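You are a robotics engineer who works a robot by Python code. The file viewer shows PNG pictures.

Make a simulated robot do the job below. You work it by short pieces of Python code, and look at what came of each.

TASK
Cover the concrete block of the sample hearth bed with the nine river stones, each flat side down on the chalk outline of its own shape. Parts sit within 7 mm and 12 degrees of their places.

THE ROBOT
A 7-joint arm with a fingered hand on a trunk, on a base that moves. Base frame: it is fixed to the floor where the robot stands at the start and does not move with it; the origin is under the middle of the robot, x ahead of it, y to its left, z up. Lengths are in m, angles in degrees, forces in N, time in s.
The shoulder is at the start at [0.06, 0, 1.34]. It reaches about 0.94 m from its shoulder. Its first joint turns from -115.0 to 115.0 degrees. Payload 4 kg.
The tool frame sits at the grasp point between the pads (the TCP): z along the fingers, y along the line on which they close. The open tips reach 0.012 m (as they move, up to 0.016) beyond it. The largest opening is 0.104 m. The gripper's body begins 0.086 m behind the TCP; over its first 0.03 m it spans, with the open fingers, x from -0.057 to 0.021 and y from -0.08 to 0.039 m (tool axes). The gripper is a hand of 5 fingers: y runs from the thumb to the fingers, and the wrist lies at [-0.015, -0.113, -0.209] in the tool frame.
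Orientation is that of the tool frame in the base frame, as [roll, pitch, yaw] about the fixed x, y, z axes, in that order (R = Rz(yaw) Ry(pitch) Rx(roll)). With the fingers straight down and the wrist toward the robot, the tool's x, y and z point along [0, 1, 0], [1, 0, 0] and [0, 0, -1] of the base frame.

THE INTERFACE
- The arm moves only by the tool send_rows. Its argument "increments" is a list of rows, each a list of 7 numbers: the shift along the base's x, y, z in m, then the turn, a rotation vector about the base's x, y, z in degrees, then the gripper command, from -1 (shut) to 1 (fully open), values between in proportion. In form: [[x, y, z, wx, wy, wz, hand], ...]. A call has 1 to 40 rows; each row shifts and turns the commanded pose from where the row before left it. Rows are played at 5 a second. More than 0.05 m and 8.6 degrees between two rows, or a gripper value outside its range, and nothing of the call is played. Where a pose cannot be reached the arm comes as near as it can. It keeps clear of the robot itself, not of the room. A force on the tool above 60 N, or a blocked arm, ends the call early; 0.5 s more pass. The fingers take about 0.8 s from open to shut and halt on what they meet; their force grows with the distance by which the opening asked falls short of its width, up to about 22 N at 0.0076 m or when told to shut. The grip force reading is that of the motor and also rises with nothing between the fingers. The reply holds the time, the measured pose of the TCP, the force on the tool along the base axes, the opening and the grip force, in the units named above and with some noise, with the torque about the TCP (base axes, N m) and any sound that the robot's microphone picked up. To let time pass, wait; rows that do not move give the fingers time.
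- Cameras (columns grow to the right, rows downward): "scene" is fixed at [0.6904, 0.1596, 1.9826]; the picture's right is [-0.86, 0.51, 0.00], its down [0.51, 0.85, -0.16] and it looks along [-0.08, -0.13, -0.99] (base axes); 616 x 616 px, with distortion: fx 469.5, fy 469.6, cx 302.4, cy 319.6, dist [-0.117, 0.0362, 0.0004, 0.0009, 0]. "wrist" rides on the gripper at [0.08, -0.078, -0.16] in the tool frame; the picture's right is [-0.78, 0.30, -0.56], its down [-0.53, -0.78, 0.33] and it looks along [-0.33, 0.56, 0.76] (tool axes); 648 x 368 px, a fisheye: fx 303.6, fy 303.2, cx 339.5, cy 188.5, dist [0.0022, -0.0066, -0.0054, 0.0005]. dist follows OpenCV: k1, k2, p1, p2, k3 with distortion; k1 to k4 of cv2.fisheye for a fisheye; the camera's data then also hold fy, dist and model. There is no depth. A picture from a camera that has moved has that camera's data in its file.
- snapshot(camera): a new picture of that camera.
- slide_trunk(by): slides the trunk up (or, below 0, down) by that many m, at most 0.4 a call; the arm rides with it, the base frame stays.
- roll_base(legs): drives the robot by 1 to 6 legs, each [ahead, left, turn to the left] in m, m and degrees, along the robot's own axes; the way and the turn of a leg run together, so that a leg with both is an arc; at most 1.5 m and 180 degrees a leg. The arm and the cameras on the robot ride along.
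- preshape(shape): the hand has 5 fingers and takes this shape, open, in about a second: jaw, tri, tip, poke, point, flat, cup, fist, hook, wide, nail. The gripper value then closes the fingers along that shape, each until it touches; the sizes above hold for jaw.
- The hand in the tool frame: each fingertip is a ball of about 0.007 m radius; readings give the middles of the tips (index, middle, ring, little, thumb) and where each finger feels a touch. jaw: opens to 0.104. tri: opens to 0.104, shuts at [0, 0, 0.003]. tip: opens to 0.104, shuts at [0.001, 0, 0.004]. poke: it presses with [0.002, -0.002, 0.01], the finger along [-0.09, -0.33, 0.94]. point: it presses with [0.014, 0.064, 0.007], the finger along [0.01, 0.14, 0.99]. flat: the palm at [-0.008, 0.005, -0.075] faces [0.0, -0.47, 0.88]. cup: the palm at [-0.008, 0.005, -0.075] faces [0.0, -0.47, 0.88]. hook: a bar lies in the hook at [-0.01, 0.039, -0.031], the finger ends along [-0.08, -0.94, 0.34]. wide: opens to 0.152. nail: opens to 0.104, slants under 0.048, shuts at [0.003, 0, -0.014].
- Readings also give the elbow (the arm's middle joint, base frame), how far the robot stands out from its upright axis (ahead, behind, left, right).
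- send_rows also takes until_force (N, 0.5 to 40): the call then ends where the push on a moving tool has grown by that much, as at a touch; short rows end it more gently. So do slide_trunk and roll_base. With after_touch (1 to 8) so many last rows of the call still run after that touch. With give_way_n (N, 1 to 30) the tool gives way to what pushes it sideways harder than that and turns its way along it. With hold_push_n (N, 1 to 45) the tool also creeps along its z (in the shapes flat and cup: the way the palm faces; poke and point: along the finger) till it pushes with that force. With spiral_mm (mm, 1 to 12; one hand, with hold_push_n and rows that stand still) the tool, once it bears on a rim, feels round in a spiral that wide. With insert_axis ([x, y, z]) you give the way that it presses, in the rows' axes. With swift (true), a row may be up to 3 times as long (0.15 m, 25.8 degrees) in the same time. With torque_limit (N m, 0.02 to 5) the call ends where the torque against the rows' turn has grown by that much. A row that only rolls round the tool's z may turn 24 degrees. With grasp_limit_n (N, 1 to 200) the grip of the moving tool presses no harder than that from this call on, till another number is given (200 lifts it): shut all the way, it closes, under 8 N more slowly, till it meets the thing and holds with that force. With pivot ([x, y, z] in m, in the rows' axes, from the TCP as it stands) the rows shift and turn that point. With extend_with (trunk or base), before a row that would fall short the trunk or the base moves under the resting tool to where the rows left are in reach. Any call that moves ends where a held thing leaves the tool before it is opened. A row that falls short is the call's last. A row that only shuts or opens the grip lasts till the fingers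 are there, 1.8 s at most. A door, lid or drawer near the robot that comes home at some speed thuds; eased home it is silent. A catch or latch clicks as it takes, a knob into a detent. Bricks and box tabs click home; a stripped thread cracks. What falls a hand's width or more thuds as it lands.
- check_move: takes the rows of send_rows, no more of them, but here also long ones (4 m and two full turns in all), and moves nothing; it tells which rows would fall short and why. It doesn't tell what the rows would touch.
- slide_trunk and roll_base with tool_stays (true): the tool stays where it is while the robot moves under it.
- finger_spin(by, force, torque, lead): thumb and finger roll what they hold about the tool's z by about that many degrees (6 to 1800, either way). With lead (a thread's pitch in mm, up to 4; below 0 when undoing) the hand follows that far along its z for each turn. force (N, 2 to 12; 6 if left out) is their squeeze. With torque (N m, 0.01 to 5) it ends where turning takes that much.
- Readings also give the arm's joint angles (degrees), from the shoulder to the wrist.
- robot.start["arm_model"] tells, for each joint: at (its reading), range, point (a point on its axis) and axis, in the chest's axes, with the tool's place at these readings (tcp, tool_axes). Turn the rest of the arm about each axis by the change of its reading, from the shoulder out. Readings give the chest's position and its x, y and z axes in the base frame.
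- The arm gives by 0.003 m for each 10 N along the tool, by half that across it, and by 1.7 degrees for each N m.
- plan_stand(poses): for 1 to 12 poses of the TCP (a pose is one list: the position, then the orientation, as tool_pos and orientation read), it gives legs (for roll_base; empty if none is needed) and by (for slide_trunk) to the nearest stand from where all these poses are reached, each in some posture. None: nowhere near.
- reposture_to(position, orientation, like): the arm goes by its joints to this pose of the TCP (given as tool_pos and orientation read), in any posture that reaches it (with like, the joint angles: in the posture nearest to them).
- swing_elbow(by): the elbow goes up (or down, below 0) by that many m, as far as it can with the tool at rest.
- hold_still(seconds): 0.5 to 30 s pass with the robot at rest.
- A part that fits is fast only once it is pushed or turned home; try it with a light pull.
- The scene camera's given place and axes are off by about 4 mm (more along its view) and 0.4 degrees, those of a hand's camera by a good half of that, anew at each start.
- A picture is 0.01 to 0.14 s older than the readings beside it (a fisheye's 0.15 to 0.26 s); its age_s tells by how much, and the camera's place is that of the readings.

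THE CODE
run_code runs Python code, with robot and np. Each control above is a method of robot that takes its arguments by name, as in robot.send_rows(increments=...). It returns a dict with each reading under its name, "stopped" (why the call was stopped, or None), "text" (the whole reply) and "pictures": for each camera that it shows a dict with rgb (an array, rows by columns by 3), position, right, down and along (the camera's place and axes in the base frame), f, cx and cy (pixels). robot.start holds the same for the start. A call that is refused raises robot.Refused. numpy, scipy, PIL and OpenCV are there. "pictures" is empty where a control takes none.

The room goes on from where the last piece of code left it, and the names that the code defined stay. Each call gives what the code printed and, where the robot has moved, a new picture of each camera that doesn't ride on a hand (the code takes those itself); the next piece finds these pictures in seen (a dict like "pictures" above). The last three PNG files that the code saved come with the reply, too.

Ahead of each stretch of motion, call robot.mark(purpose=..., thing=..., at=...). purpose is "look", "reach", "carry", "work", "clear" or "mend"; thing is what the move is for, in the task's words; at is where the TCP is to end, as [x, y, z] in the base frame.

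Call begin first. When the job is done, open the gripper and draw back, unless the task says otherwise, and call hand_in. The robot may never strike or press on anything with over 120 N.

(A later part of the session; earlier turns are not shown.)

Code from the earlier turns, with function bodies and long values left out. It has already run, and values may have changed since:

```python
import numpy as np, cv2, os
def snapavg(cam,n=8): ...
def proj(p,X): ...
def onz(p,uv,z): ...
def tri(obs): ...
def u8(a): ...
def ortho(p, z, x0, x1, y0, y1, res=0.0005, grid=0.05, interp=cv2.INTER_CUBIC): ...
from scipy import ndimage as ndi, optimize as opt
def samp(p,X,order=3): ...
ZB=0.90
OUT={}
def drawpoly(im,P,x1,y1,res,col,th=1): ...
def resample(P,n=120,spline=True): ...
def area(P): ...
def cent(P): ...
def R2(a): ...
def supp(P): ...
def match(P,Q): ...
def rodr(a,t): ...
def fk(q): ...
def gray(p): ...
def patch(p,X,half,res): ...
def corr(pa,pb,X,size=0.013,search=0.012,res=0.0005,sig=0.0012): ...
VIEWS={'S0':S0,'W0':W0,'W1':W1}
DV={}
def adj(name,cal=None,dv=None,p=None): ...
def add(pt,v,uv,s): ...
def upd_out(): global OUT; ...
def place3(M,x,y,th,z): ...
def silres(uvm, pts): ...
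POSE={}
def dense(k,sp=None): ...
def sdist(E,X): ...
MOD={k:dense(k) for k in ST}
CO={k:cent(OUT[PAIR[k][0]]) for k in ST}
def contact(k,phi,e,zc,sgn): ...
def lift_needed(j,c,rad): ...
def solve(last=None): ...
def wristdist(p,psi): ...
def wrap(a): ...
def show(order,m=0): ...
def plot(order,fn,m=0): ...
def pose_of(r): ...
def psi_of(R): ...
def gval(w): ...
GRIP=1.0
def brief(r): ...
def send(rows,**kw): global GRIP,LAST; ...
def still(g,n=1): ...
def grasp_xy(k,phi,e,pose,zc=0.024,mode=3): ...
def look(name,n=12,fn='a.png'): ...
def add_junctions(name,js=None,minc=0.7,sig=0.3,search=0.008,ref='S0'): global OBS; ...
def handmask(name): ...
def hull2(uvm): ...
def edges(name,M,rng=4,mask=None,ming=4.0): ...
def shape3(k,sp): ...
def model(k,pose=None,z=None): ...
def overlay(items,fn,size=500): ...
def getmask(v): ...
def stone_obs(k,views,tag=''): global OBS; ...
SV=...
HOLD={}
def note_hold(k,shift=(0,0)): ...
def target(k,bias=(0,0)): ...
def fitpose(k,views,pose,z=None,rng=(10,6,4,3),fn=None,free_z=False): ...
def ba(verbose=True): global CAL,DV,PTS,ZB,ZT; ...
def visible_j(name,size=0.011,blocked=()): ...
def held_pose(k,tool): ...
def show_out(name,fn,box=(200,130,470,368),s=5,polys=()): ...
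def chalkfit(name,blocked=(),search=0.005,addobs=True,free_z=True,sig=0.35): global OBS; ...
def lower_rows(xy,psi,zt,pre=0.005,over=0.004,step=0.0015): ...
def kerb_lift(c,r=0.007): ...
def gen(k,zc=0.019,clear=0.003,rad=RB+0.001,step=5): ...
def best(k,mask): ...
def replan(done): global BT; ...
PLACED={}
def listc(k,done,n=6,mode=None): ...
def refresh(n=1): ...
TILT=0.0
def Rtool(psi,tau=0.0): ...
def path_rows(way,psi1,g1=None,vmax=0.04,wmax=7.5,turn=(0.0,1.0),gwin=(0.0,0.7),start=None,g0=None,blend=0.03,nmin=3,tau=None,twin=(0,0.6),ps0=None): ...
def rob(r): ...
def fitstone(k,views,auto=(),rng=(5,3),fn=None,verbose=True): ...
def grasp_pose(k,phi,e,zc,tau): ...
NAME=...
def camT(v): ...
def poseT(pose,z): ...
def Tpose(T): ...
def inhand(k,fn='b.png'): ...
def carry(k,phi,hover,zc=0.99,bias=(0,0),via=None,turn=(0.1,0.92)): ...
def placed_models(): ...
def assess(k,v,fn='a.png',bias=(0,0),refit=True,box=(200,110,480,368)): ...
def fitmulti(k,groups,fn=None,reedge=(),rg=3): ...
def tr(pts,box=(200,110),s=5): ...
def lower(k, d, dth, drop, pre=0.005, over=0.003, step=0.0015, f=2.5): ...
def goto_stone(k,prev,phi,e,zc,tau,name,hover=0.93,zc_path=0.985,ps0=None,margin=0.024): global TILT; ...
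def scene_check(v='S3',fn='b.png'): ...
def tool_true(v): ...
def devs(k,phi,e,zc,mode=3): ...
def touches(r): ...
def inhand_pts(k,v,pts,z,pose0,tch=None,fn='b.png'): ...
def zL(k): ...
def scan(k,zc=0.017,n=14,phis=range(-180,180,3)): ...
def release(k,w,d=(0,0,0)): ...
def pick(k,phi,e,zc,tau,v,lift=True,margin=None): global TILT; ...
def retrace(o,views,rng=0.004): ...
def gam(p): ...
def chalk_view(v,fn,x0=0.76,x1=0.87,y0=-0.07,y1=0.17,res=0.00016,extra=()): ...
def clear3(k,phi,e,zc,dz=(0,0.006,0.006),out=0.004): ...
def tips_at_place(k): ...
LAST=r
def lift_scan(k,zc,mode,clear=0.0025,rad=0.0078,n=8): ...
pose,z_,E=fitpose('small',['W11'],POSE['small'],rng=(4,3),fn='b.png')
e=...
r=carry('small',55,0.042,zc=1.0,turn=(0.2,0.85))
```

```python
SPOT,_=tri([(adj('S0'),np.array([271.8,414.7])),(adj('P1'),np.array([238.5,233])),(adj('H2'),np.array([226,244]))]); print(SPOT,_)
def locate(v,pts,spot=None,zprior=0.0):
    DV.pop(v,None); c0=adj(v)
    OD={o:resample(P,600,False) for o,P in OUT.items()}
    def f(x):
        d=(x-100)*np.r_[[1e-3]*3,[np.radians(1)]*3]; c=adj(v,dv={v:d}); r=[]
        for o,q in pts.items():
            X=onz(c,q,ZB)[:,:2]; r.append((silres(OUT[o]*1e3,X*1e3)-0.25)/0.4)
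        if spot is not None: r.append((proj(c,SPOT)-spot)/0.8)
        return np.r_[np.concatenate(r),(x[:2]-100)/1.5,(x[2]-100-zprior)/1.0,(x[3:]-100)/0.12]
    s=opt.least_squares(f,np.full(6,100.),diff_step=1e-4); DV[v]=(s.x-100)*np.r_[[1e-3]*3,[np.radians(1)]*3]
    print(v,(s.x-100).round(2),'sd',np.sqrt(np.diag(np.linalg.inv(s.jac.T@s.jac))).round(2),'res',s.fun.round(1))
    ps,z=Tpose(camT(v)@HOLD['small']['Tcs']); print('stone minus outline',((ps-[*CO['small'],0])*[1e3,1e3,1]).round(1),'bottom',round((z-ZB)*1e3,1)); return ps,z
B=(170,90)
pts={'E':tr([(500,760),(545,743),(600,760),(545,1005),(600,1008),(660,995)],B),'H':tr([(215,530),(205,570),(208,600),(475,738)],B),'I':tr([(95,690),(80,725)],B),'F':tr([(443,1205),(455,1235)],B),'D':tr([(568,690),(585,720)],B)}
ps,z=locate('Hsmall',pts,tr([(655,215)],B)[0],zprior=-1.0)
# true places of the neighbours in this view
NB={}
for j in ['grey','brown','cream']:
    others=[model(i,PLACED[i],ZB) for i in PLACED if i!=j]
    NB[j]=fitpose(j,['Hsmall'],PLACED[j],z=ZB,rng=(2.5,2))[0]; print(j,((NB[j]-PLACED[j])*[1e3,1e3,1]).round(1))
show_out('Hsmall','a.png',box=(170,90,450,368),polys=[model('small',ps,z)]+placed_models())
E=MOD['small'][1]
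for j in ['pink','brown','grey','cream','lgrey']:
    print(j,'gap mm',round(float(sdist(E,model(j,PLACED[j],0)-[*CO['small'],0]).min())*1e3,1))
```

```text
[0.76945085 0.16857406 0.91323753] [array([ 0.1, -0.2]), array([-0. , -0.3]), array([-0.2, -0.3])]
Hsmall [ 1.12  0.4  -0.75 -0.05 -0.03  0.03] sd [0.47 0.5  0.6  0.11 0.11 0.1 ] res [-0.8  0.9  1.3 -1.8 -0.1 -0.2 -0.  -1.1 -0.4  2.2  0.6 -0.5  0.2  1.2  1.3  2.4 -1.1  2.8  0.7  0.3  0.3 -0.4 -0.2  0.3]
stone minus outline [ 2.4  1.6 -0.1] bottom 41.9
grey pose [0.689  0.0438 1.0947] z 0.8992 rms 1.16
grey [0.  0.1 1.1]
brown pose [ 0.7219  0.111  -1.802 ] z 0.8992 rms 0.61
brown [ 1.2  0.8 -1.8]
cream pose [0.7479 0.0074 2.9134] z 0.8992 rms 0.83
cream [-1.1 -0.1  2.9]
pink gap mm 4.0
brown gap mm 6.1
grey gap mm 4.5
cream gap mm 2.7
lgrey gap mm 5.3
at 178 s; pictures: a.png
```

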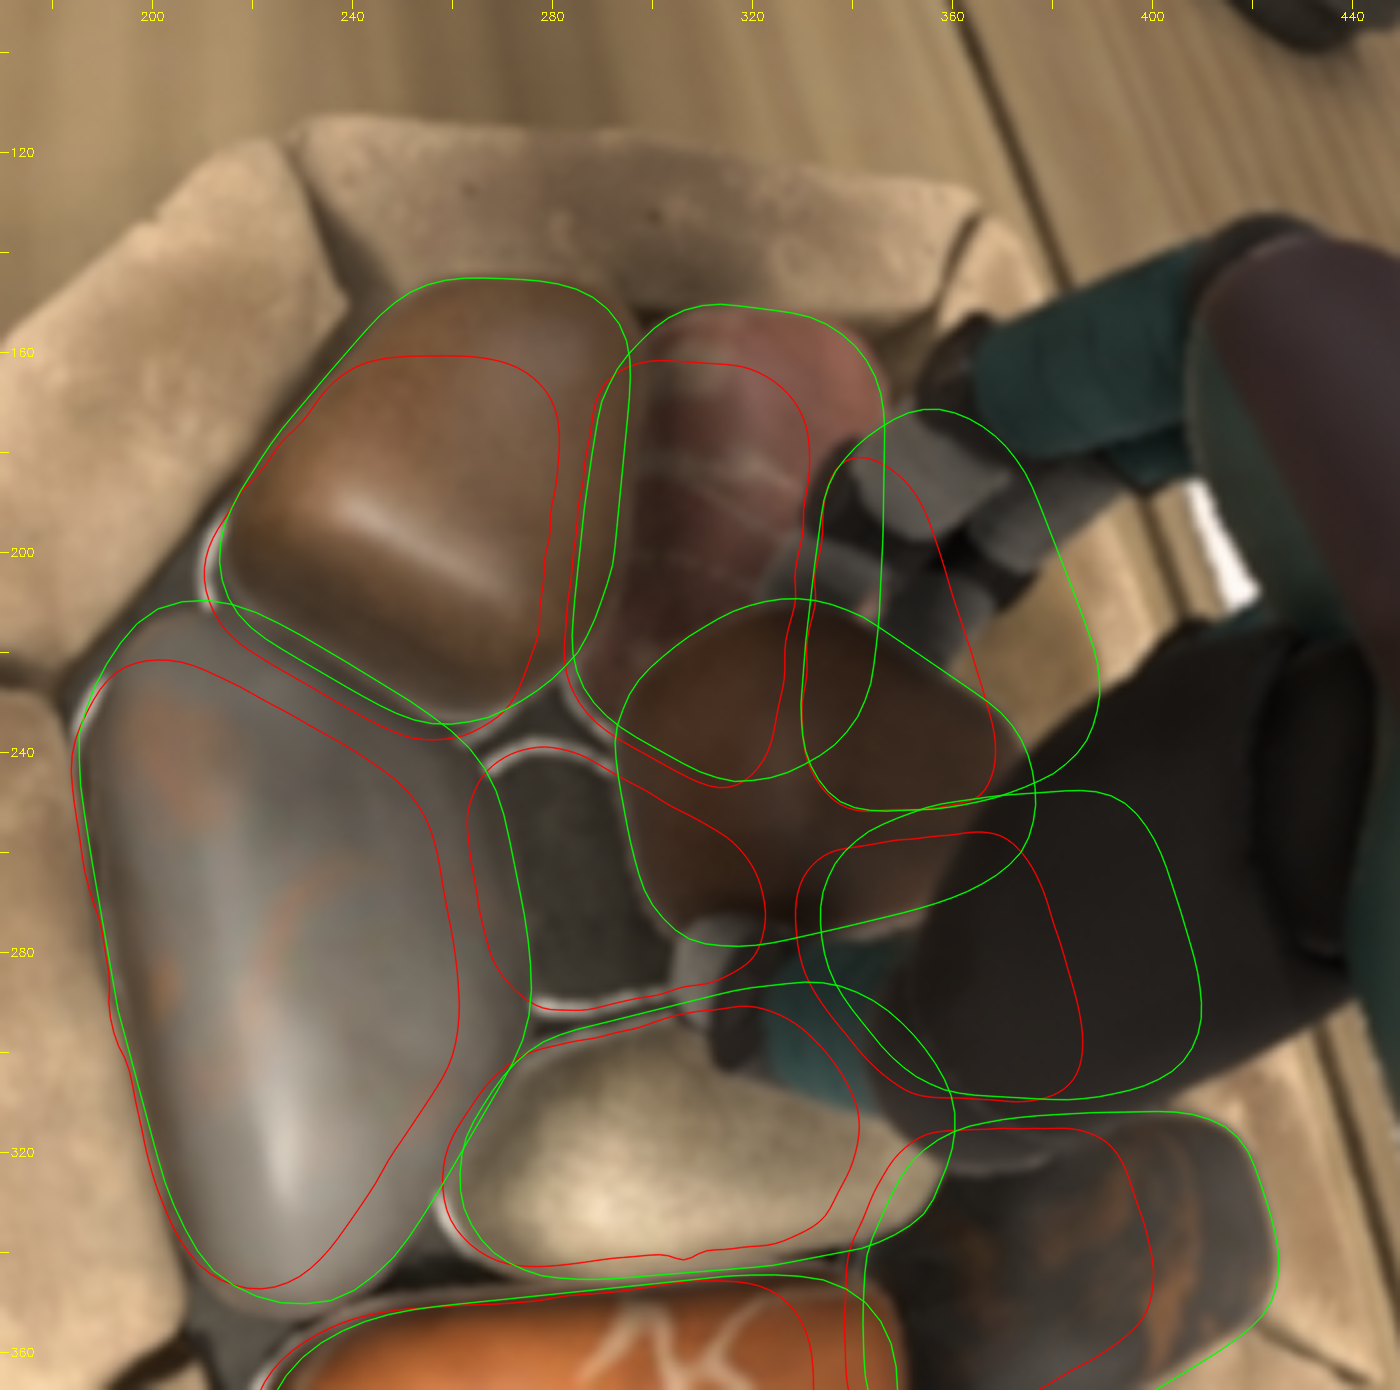

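```python
print(pose_of(LAST)[0], GRIP, TILT)
print(PLACED.keys())
print([k for k in VIEWS])
r=robot.snapshot(camera='wrist')
from PIL import Image
Image.fromarray(r['pictures']['wrist']['rgb']).resize((1296,736),Image.LANCZOS).save('w.png')
```

```text
[0.7443 0.052  0.965 ] -1.0 -5
dict_keys(['pink', 'orange', 'cream', 'brown', 'grey', 'tan', 'black', 'lgrey'])
['S0', 'W0', 'W1', 'W2', 'G1', 'H1', 'H1b', 'S2', 'W3', 'G2', 'G3', 'H2', 'P1', 'W4', 'S3', 'Gorange', 'Lorange', 'Horange', 'Porange', 'W5', 'Gcream', 'Lcream', 'Hcream', 'Pcream', 'W6', 'Gbrown', 'Lbrown', 'Hbrown', 'Pbrown', 'W7', 'Ggrey', 'Lgrey', 'Hgrey', 'Pgrey', 'W8', 'Gtan', 'Ltan', 'Htan', 'Ptan', 'W9', 'Gblack', 'Lblack', 'Hblack', 'Pblack', 'W10', 'Glgrey', 'Llgrey', 'Hlgrey', 'Plgrey', 'Plgrey2', 'Rl', 'W11', 'Gsmall', 'Lsmall', 'Hsmall']
at 178 s; pictures: w.png
```

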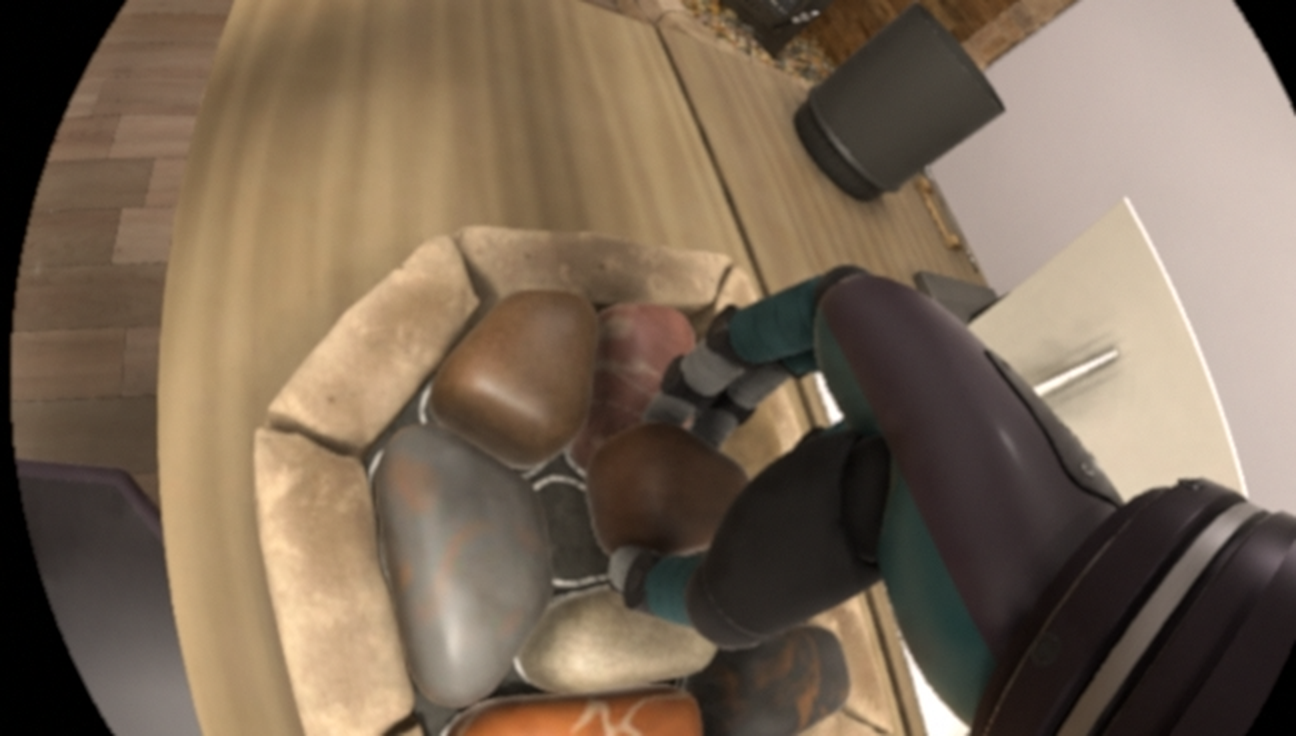

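```python
r=lower('small',(-2.3,-1.3),0,drop=0.022,pre=0.006,over=0.008,f=2.5)
print(r['text'])
look('Psmall',fn='w.png')
ps,z=Tpose(camT('Psmall')@HOLD['small']['Tcs'])
print((ps-[*CO['small'],0])*[1e3,1e3,1],(z-ZB)*1e3)
show_out('Psmall','a.png',polys=[model('small',ps,z)]+placed_models())
```

```text
stopped: stopped in row 14: the force on the tool changed by as much as was asked; the commanded pose now lies on the row's line, as far along as the tool got
clock: 181.7
tool_pos: [0.7409, 0.0505, 0.9402]
orientation: [174.5, 0.1, 147.6]
ft_force: [-1.3, 1.9, -0.6]
wrist_torque: [0.01, 0.02, -0.02]
grip_width: 0.032
grasp_force: 22.4
fingertips: [[0.0088, 0.0229, 0.0037], [-0.0075, 0.0242, 0.0041], [-0.0248, -0.0052, -0.065], [-0.0376, -0.0048, -0.0708], [0.0023, -0.0282, 0.0032]]
touch: [[0.0082, 0.0186, 0.0041], [-0.0081, 0.019, 0.0043], -, -, [0.0003, -0.0238, 0.0037]]
joint angles: [-43.3, 97.0, -59.6, 112.5, -40.7, -96.4, 41.6]
joints allow a turn about the tool's z of: [280.0, -100.0]
trunk travel left (down, up): [-0.907, 0.083]
stopped in row 14: the force on the tool changed by as much as was asked; the commanded pose now lies on the row's line, as far along as the tool got
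expected touch z 0.943
clock: 181.7
tool_pos: [0.7409, 0.0505, 0.9402]
orientation: [174.5, 0.1, 147.6]
ft_force: [-1.3, 1.9, -0.6]
wrist_torque: [0.01, 0.02, -0.02]
grip_width: 0.032
grasp_force: 22.4
shape: tri
fingertips: [[0.0088, 0.0229, 0.0037], [-0.0075, 0.0242, 0.0041], [-0.0248, -0.0052, -0.065], [-0.0376, -0.0048, -0.0708], [0.0023, -0.0282, 0.0032]]
touch: [[0.0082, 0.0186, 0.0041], [-0.0081, 0.019, 0.0043], -, -, [0.0003, -0.0238, 0.0037]]
joint angles: [-43.3, 97.0, -59.6, 112.5, -40.7, -96.4, 41.6]
elbow: [0.6011, 0.2354, 1.2847]
joints allow a turn about the tool's z of: [280.0, -100.0]
trunk travel left (down, up): [-0.907, 0.083]
robot x, y, heading: [0.2892, -0.0029, -0.4]
stands out: [0.513, 0.276, 0.318, 0.276]
chest position: [0.2918, 0.0011, 1.3264]
chest axes: [[1.0, -0.0046, -0.0016], [0.0046, 1.0, -0.0015], [0.0016, 0.0015, 1.0]]
stopped in row 14: the force on the tool changed by as much as was asked; the commanded pose now lies on the row's line, as far along as the tool got
[-1.26042226  0.03445461 -0.14471525] 18.038714267578527
at 182 s; pictures: scene, w.png, a.png
```

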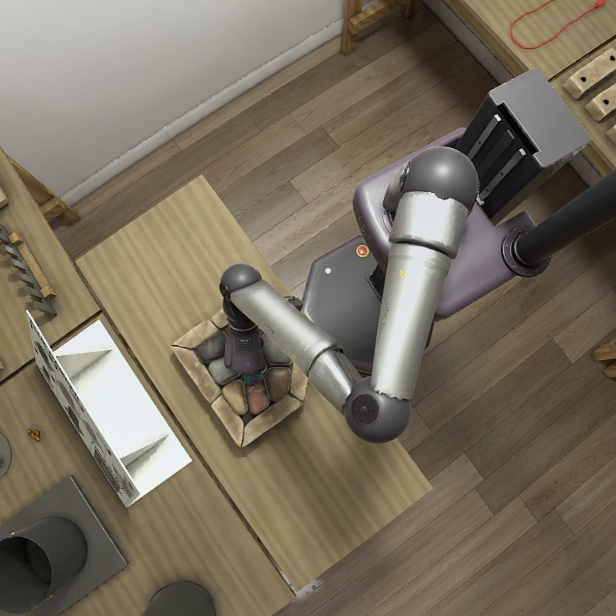

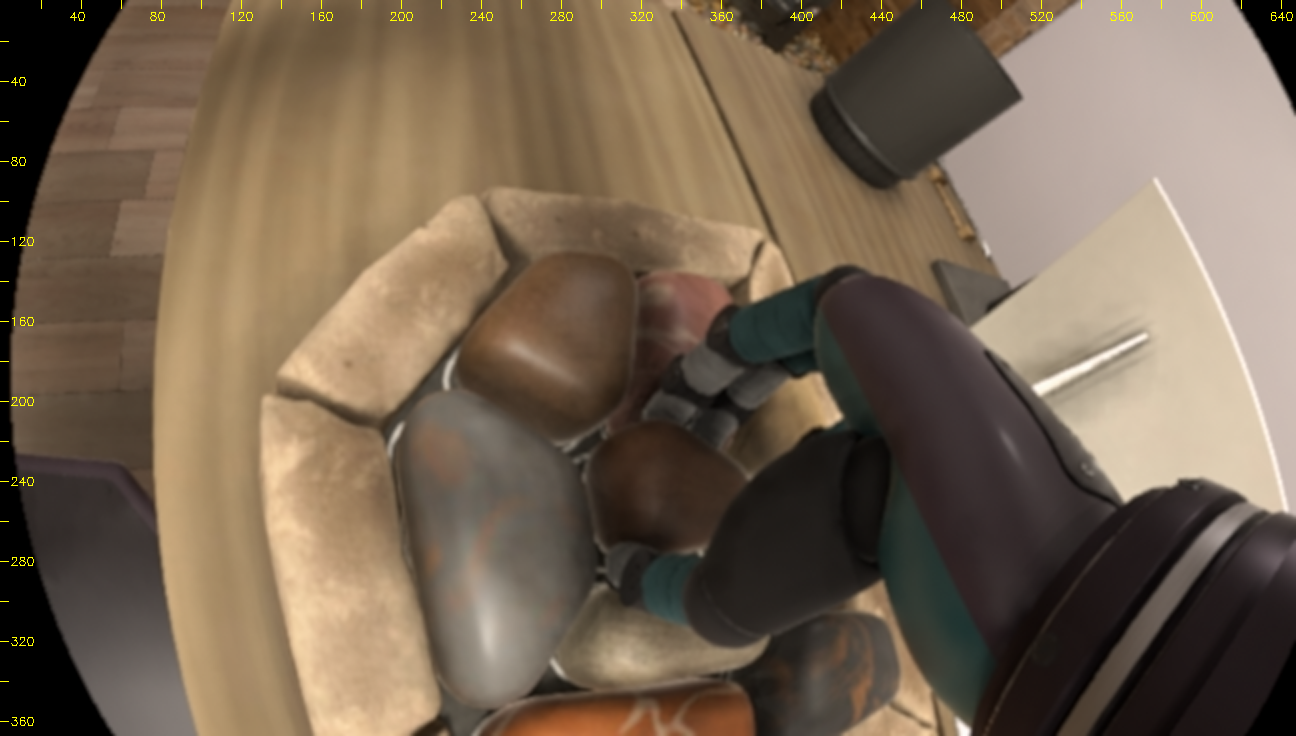

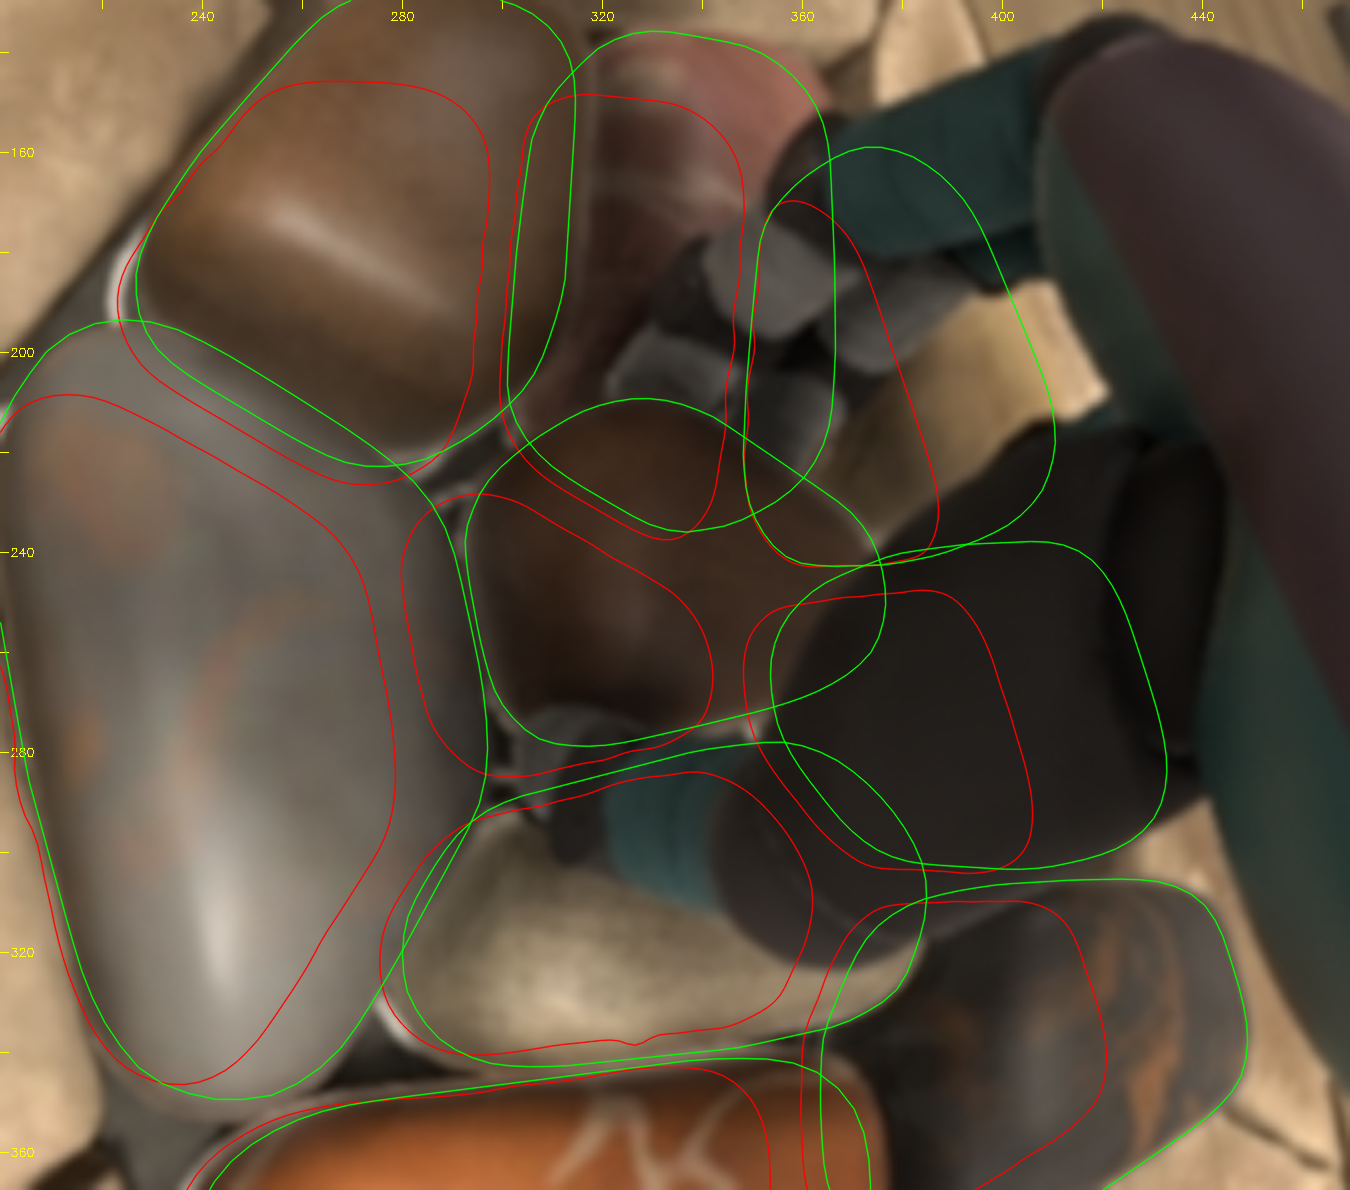

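```python
from scipy.spatial import ConvexHull
t,R=pose_of(LAST); tips=np.array(LAST['fingertips'])
def sd(M,p):
    h=ConvexHull(M); return (np.atleast_2d(p)@h.equations[:,:3].T+h.equations[:,3]).max(1)
Ms={k:model(k,PLACED[k],ZB) for k in PLACED}
for extra in (0,0.003,0.005,0.009):
    print('extra per side',extra)
    for nm,i,sg in (('index',0,1),('middle',1,1),('thumb',4,-1)):
        p=t+R@(tips[i]+[0,sg*extra,0])
        d={k:round(float(sd(M,p)[0]-0.007)*1e3,1) for k,M in Ms.items()}
        print(' ',nm,p.round(4),{k:v for k,v in d.items() if v<10})
Mh=model('small',ps,z)
print('held top',Mh[:,2].max(),{k:round(float(sd(M,Mh).min())*1e3,1) for k,M in Ms.items()})
print({k:round(float(M[:,2].max()),4) for k,M in Ms.items()})
print(HOLD['small'])
for v in ('Gsmall','Lsmall','Hsmall','Psmall'): print(v,VIEWS[v]['tips'][[0,1,4]].round(4).tolist())
```

```text
extra per side 0
  index [0.7459 0.0748 0.9387] {'pink': 2.4}
  middle [0.7604 0.0672 0.9385] {'pink': 0.7}
  thumb [0.7241 0.0283 0.9343] {'cream': 2.2, 'grey': 3.3}
extra per side 0.003
  index [0.7475 0.0773 0.939 ] {'pink': 0.8}
  middle [0.762  0.0697 0.9387] {'pink': -0.7}
  thumb [0.7225 0.0258 0.934 ] {'cream': 0.8, 'grey': 2.5}
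extra per side 0.005
  index [0.7485 0.079  0.9392] {'pink': -0.1}
  middle [0.763  0.0714 0.9389] {'pink': -1.4}
  thumb [0.7214 0.0241 0.9338] {'cream': 0.1, 'grey': 2.2}
extra per side 0.009
  index [0.7507 0.0823 0.9396] {'pink': -1.4}
  middle [0.7652 0.0747 0.9393] {'pink': -2.4}
  thumb [0.7193 0.0207 0.9334] {'cream': -1.2, 'grey': 1.7}
held top 0.9537086991057308 {'pink': 5.1, 'orange': 44.0, 'cream': 3.9, 'brown': 6.4, 'grey': 4.3, 'tan': 23.2, 'black': 44.8, 'lgrey': 6.8}
{'pink': 0.936, 'orange': 0.9326, 'cream': 0.9364, 'brown': 0.9381, 'grey': 0.9425, 'tan': 0.9373, 'black': 0.9395, 'lgrey': 0.9445}
{'Tcs': array([[ 0.79130952, -0.20105559,  0.5774131 , -0.01245807],
       [ 0.05387764, -0.91778358, -0.39340883,  0.04435568],
       [ 0.6090373 ,  0.34241781, -0.71541848,  0.20811913],
       [ 0.        ,  0.        ,  0.        ,  1.        ]]), 'off': array([ 0.00069567, -0.00345224]), 'dth': np.float64(-57.87237781824598), 'h': np.float64(0.025166582024569895)}
Gsmall [[0.0091, 0.0227, 0.0037], [-0.009, 0.0238, 0.0047], [0.0, -0.0291, 0.0036]]
Lsmall [[0.0091, 0.0227, 0.0037], [-0.009, 0.0238, 0.0047], [0.0, -0.0291, 0.0036]]
Hsmall [[0.0095, 0.0226, 0.0043], [-0.0075, 0.0242, 0.0041], [-0.0011, -0.0286, 0.0022]]
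Psmall [[0.0088, 0.0229, 0.0037], [-0.0075, 0.0242, 0.0041], [0.0023, -0.0282, 0.0032]]
at 182 s; pictures: none, as the robot has not moved
```

```python
t,R=pose_of(LAST)
robot.mark(purpose='clear',thing=NAME['small'],at=[float(t[0]),float(t[1]),0.985])
r=send([[0,0,0.001,0,0,0,gval(0.044)]]+still(gval(0.044),2))
PLACED['small']=np.array([*CO['small'],0.])
print(r['text'])
look('Rs',fn='w.png')
show_out('Rs','a.png',polys=placed_models())
```

```text
stopped: None
clock: 182.9
tool_pos: [0.7406, 0.0488, 0.941]
orientation: [174.5, 0.1, 147.6]
ft_force: [-0.5, -0.1, 1.3]
mean force: [-0.33, 0.61, 1.16]
wrist_torque: [0.01, 0.0, -0.06]
grip_width: 0.0468
grasp_force: 0.1
fingertips: [[0.0089, 0.0276, 0.0046], [-0.0084, 0.0289, 0.003], [-0.0248, -0.0052, -0.065], [-0.0376, -0.0048, -0.0708], [0.002, -0.0327, 0.0017]]
touch: [[0.0041, 0.03, 0.0115], [-0.0067, 0.0341, 0.0074], -, -, [-0.0026, -0.0355, 0.0115]]
joint angles: [-43.4, 96.8, -59.6, 112.8, -40.7, -96.5, 41.6]
joints allow a turn about the tool's z of: [280.0, -100.0]
trunk travel left (down, up): [-0.907, 0.083]
clock: 182.9
tool_pos: [0.7406, 0.0488, 0.941]
orientation: [174.5, 0.1, 147.6]
ft_force: [-0.5, -0.1, 1.3]
mean force: [-0.33, 0.61, 1.16]
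wrist_torque: [0.01, 0.0, -0.06]
grip_width: 0.0468
grasp_force: 0.1
shape: tri
fingertips: [[0.0089, 0.0276, 0.0046], [-0.0084, 0.0289, 0.003], [-0.0248, -0.0052, -0.065], [-0.0376, -0.0048, -0.0708], [0.002, -0.0327, 0.0017]]
touch: [[0.0041, 0.03, 0.0115], [-0.0067, 0.0341, 0.0074], -, -, [-0.0026, -0.0355, 0.0115]]
joint angles: [-43.4, 96.8, -59.6, 112.8, -40.7, -96.5, 41.6]
elbow: [0.6033, 0.2382, 1.2849]
joints allow a turn about the tool's z of: [280.0, -100.0]
trunk travel left (down, up): [-0.907, 0.083]
robot x, y, heading: [0.2892, -0.003, -0.4]
stands out: [0.512, 0.276, 0.318, 0.276]
chest position: [0.2915, 0.0008, 1.3265]
chest axes: [[1.0, -0.0048, -0.0014], [0.0048, 1.0, -0.0013], [0.0014, 0.0013, 1.0]]
at 183 s; pictures: scene, w.png, a.png
```

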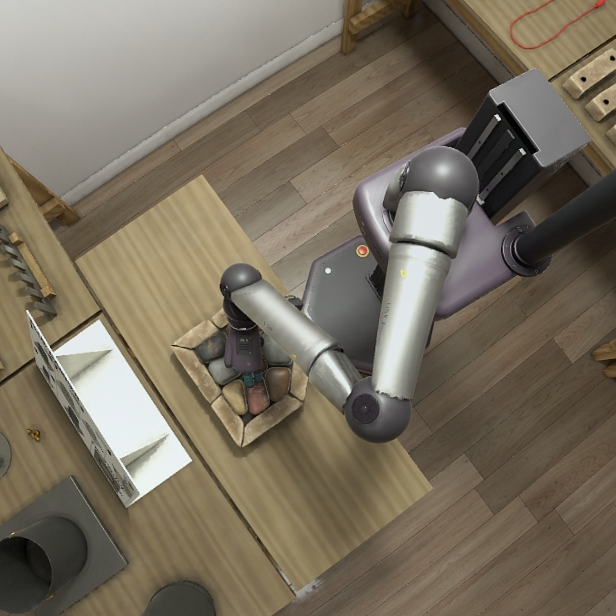

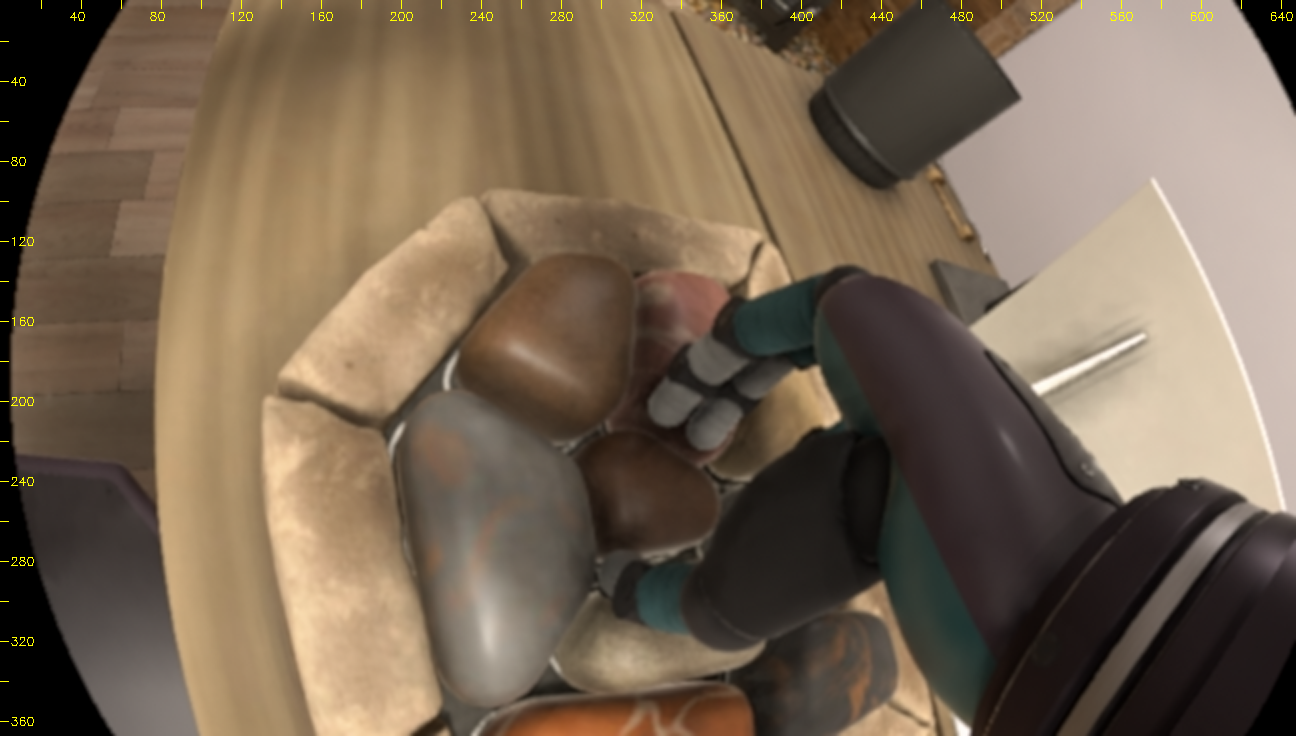

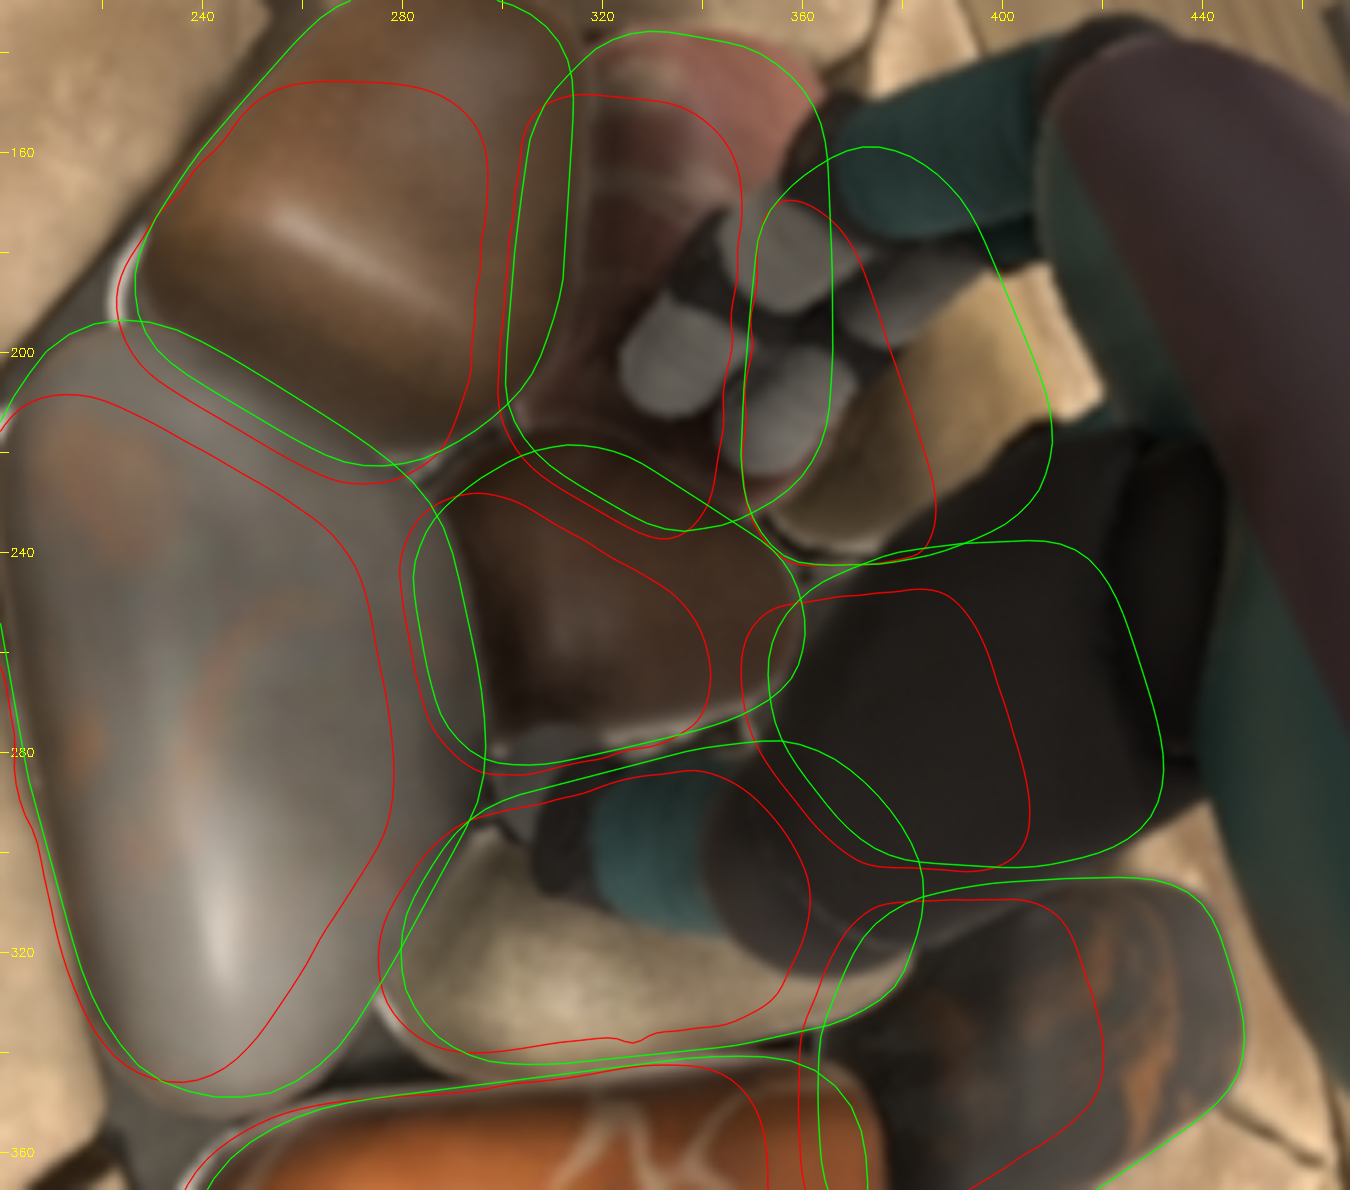

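```python
t,R=pose_of(LAST)
robot.mark(purpose='clear',thing=NAME['small'],at=[float(t[0]-0.015),float(t[1]-0.025),1.0])
rows=path_rows([[t[0],t[1],0.975],[t[0]-0.015,t[1]-0.025,1.0]],psi_of(R),g1=1.0,vmax=0.012,gwin=(0.3,1.0),blend=0.015)
print(np.round(rows,4))
r=send(rows)
look('W12',fn='w.png')
show_out('W12','a.png',box=(170,90,440,330),polys=placed_models())
```

```text
[[-0.     -0.      0.0046 -0.0114  0.0109  0.0003 -0.1538]
 [-0.     -0.      0.0091 -0.0757  0.0723  0.0019 -0.1538]
 [-0.0002 -0.0003  0.0114 -0.1424  0.1361  0.0036 -0.0724]
 [-0.0018 -0.0031  0.0107 -0.1213  0.116   0.003   0.2091]
 [-0.0041 -0.0068  0.0082 -0.0178  0.017   0.0004  0.4791]
 [-0.0045 -0.0074  0.0075  0.      0.      0.      0.7397]
 [-0.003  -0.005   0.005   0.      0.      0.      0.9132]
 [-0.0015 -0.0025  0.0025  0.      0.      0.      1.    ]]
stopped: None
clock: 185.1
tool_pos: [0.7267, 0.0239, 1.0013]
orientation: [175.0, -0.3, 147.7]
ft_force: [-0.1, 0.2, 0.7]
wrist_torque: [0.04, 0.03, 0.01]
grip_width: 0.0951
grasp_force: 0.0
fingertips: [[0.0089, 0.0589, 0.0031], [-0.0082, 0.0591, 0.0039], [-0.0256, -0.0072, -0.0561], [-0.0359, -0.0083, -0.0623], [-0.0005, -0.0597, 0.0008]]
joint angles: [-40.2, 87.5, -65.2, 119.3, -52.9, -100.2, 38.5]
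joints allow a turn about the tool's z of: [290.0, -140.0]
trunk travel left (down, up): [-0.907, 0.083]
at 193 s; pictures: scene, w.png, a.png
```

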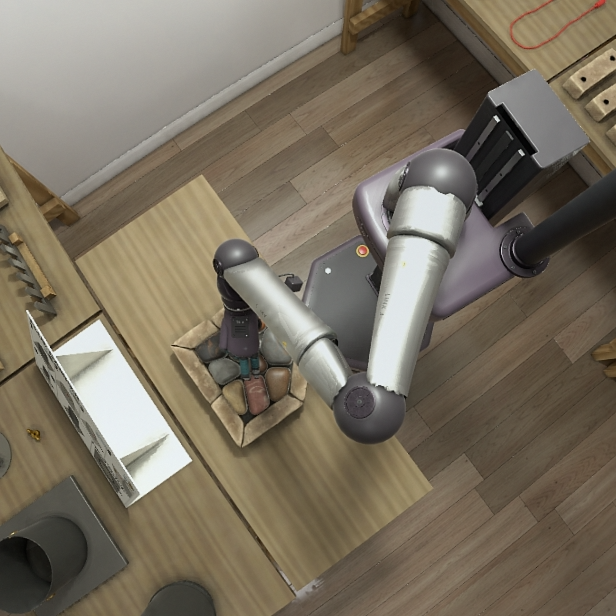

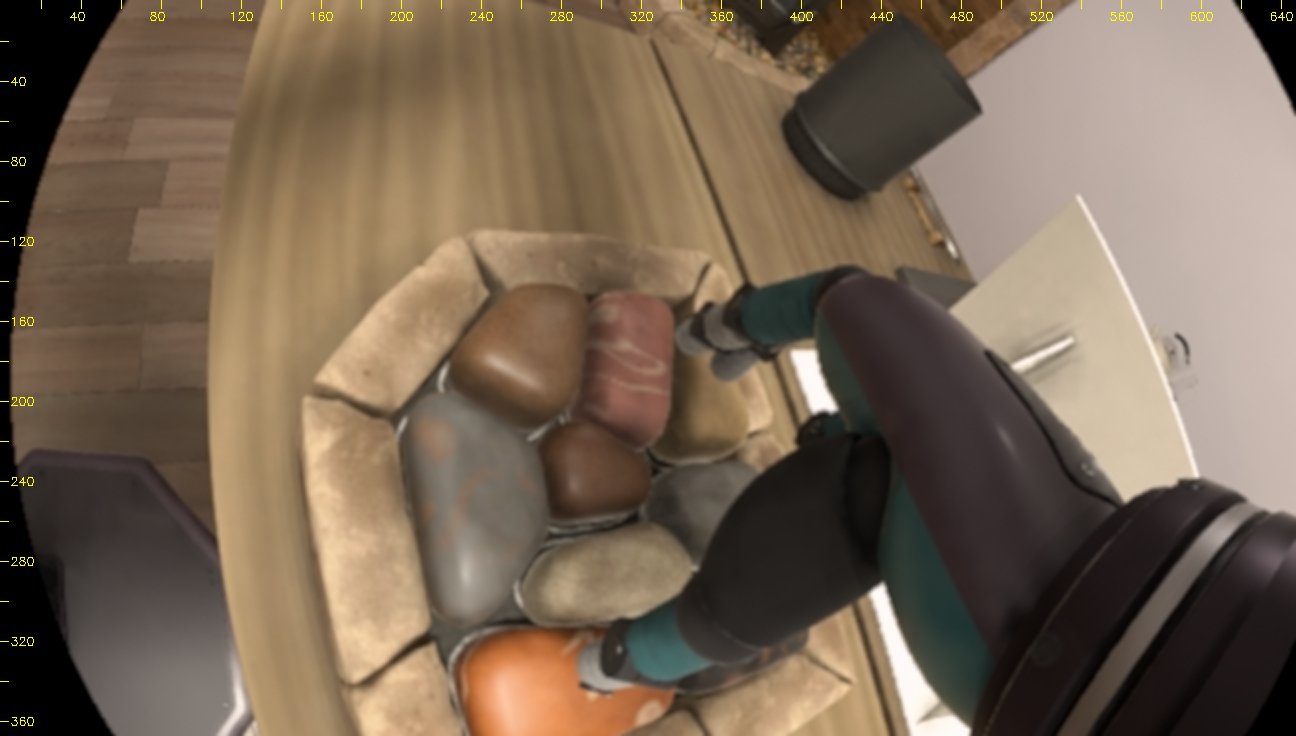

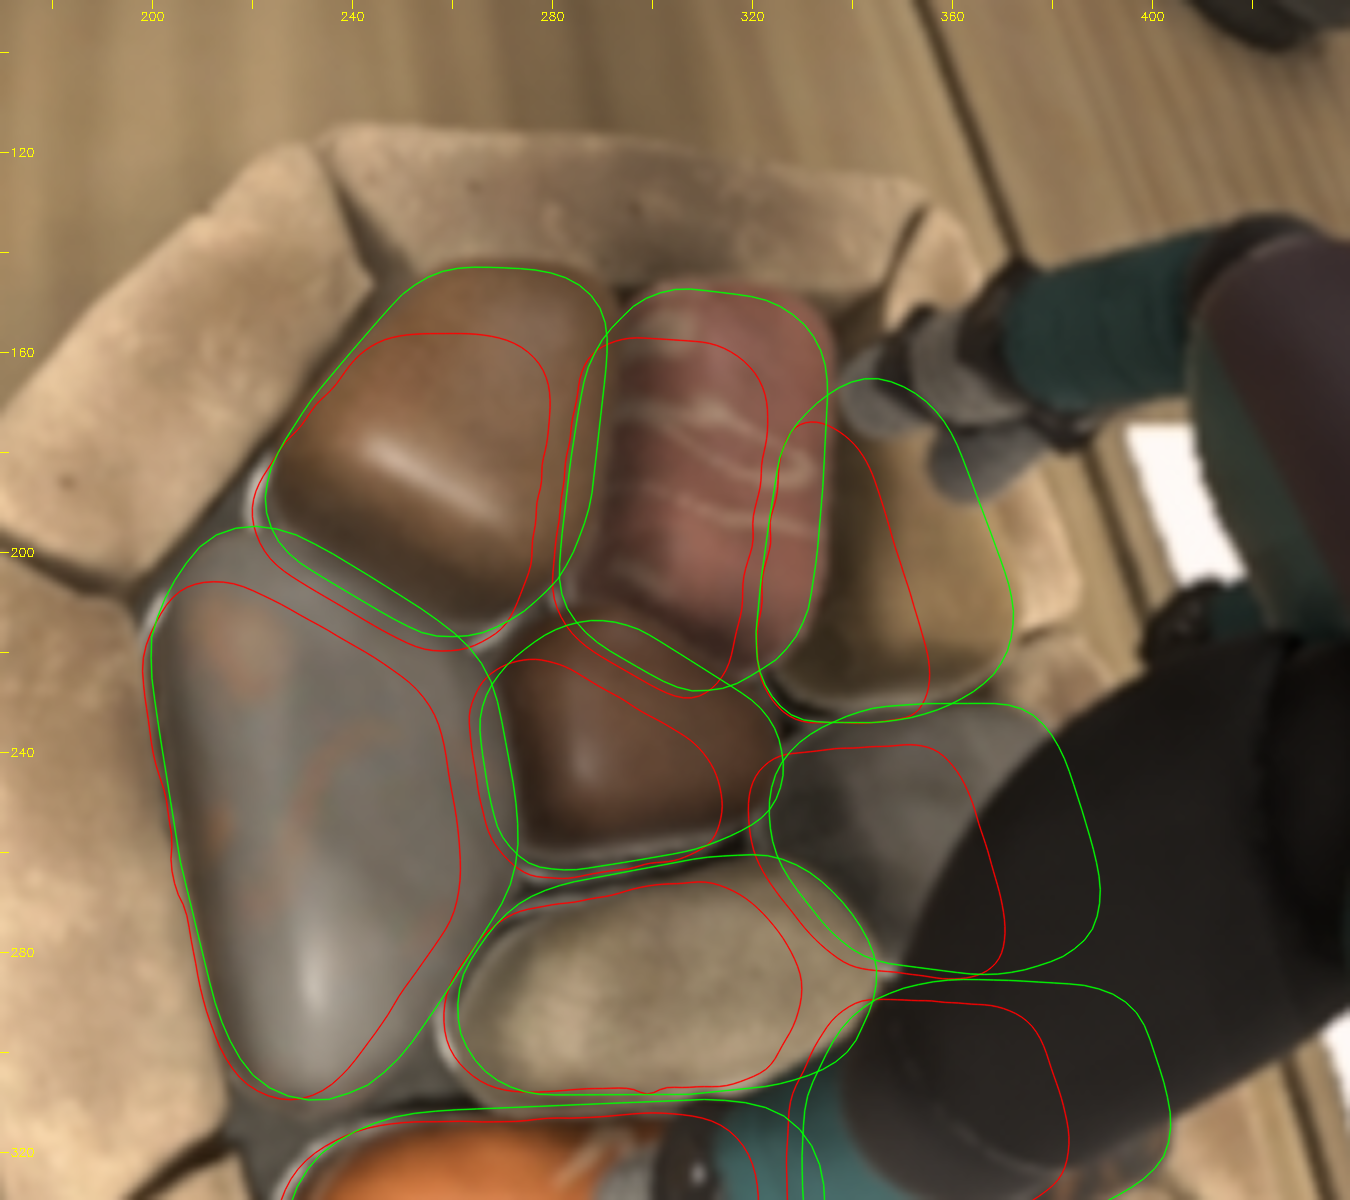

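```python
t,R=pose_of(LAST)
goal=[0.61,-0.12,1.06]
rows=path_rows([goal],psi_of(R),g1=1.0,vmax=0.035)
c=robot.check_move(increments=rows); print(c['text'])
if 'short' not in c['text'] or 'no row' in c['text'].lower() or 'none' in c['text'].lower():
    robot.mark(purpose='clear',thing='hearth bed',at=goal)
    r=send(rows)
    look('W13',fn='w.png')
    VIEWS['S4']=snapavg('scene',12)
    print(DV.keys())
```

```text
every row is in reach
fingertips at the last pose, as now bent (base frame): [[0.633, -0.065, 1.061], [0.648, -0.074, 1.06], [0.624, -0.142, 1.114], [0.633, -0.15, 1.12], [0.578, -0.17, 1.053]]
stopped: None
clock: 197.0
tool_pos: [0.6093, -0.118, 1.0596]
orientation: [175.2, 0.4, 147.6]
ft_force: [-0.1, 0.3, -0.2]
wrist_torque: [0.01, 0.01, -0.02]
grip_width: 0.0952
grasp_force: 0.2
fingertips: [[0.0089, 0.0589, 0.0031], [-0.0082, 0.0591, 0.0039], [-0.0256, -0.0072, -0.0561], [-0.0359, -0.0083, -0.0623], [-0.0005, -0.0597, 0.0008]]
joint angles: [-4.6, 68.7, -62.1, 126.1, -87.6, -97.3, 5.3]
joints allow a turn about the tool's z of: [330.0, -250.0]
trunk travel left (down, up): [-0.908, 0.082]
dict_keys(['H2', 'P1', 'W0', 'W1', 'W10', 'W2', 'W3', 'W4', 'W5', 'W6', 'W7', 'W8', 'W9', 'Hlgrey', 'Plgrey', 'Plgrey2', 'Hsmall'])
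at 212 s; pictures: scene, w.png
```

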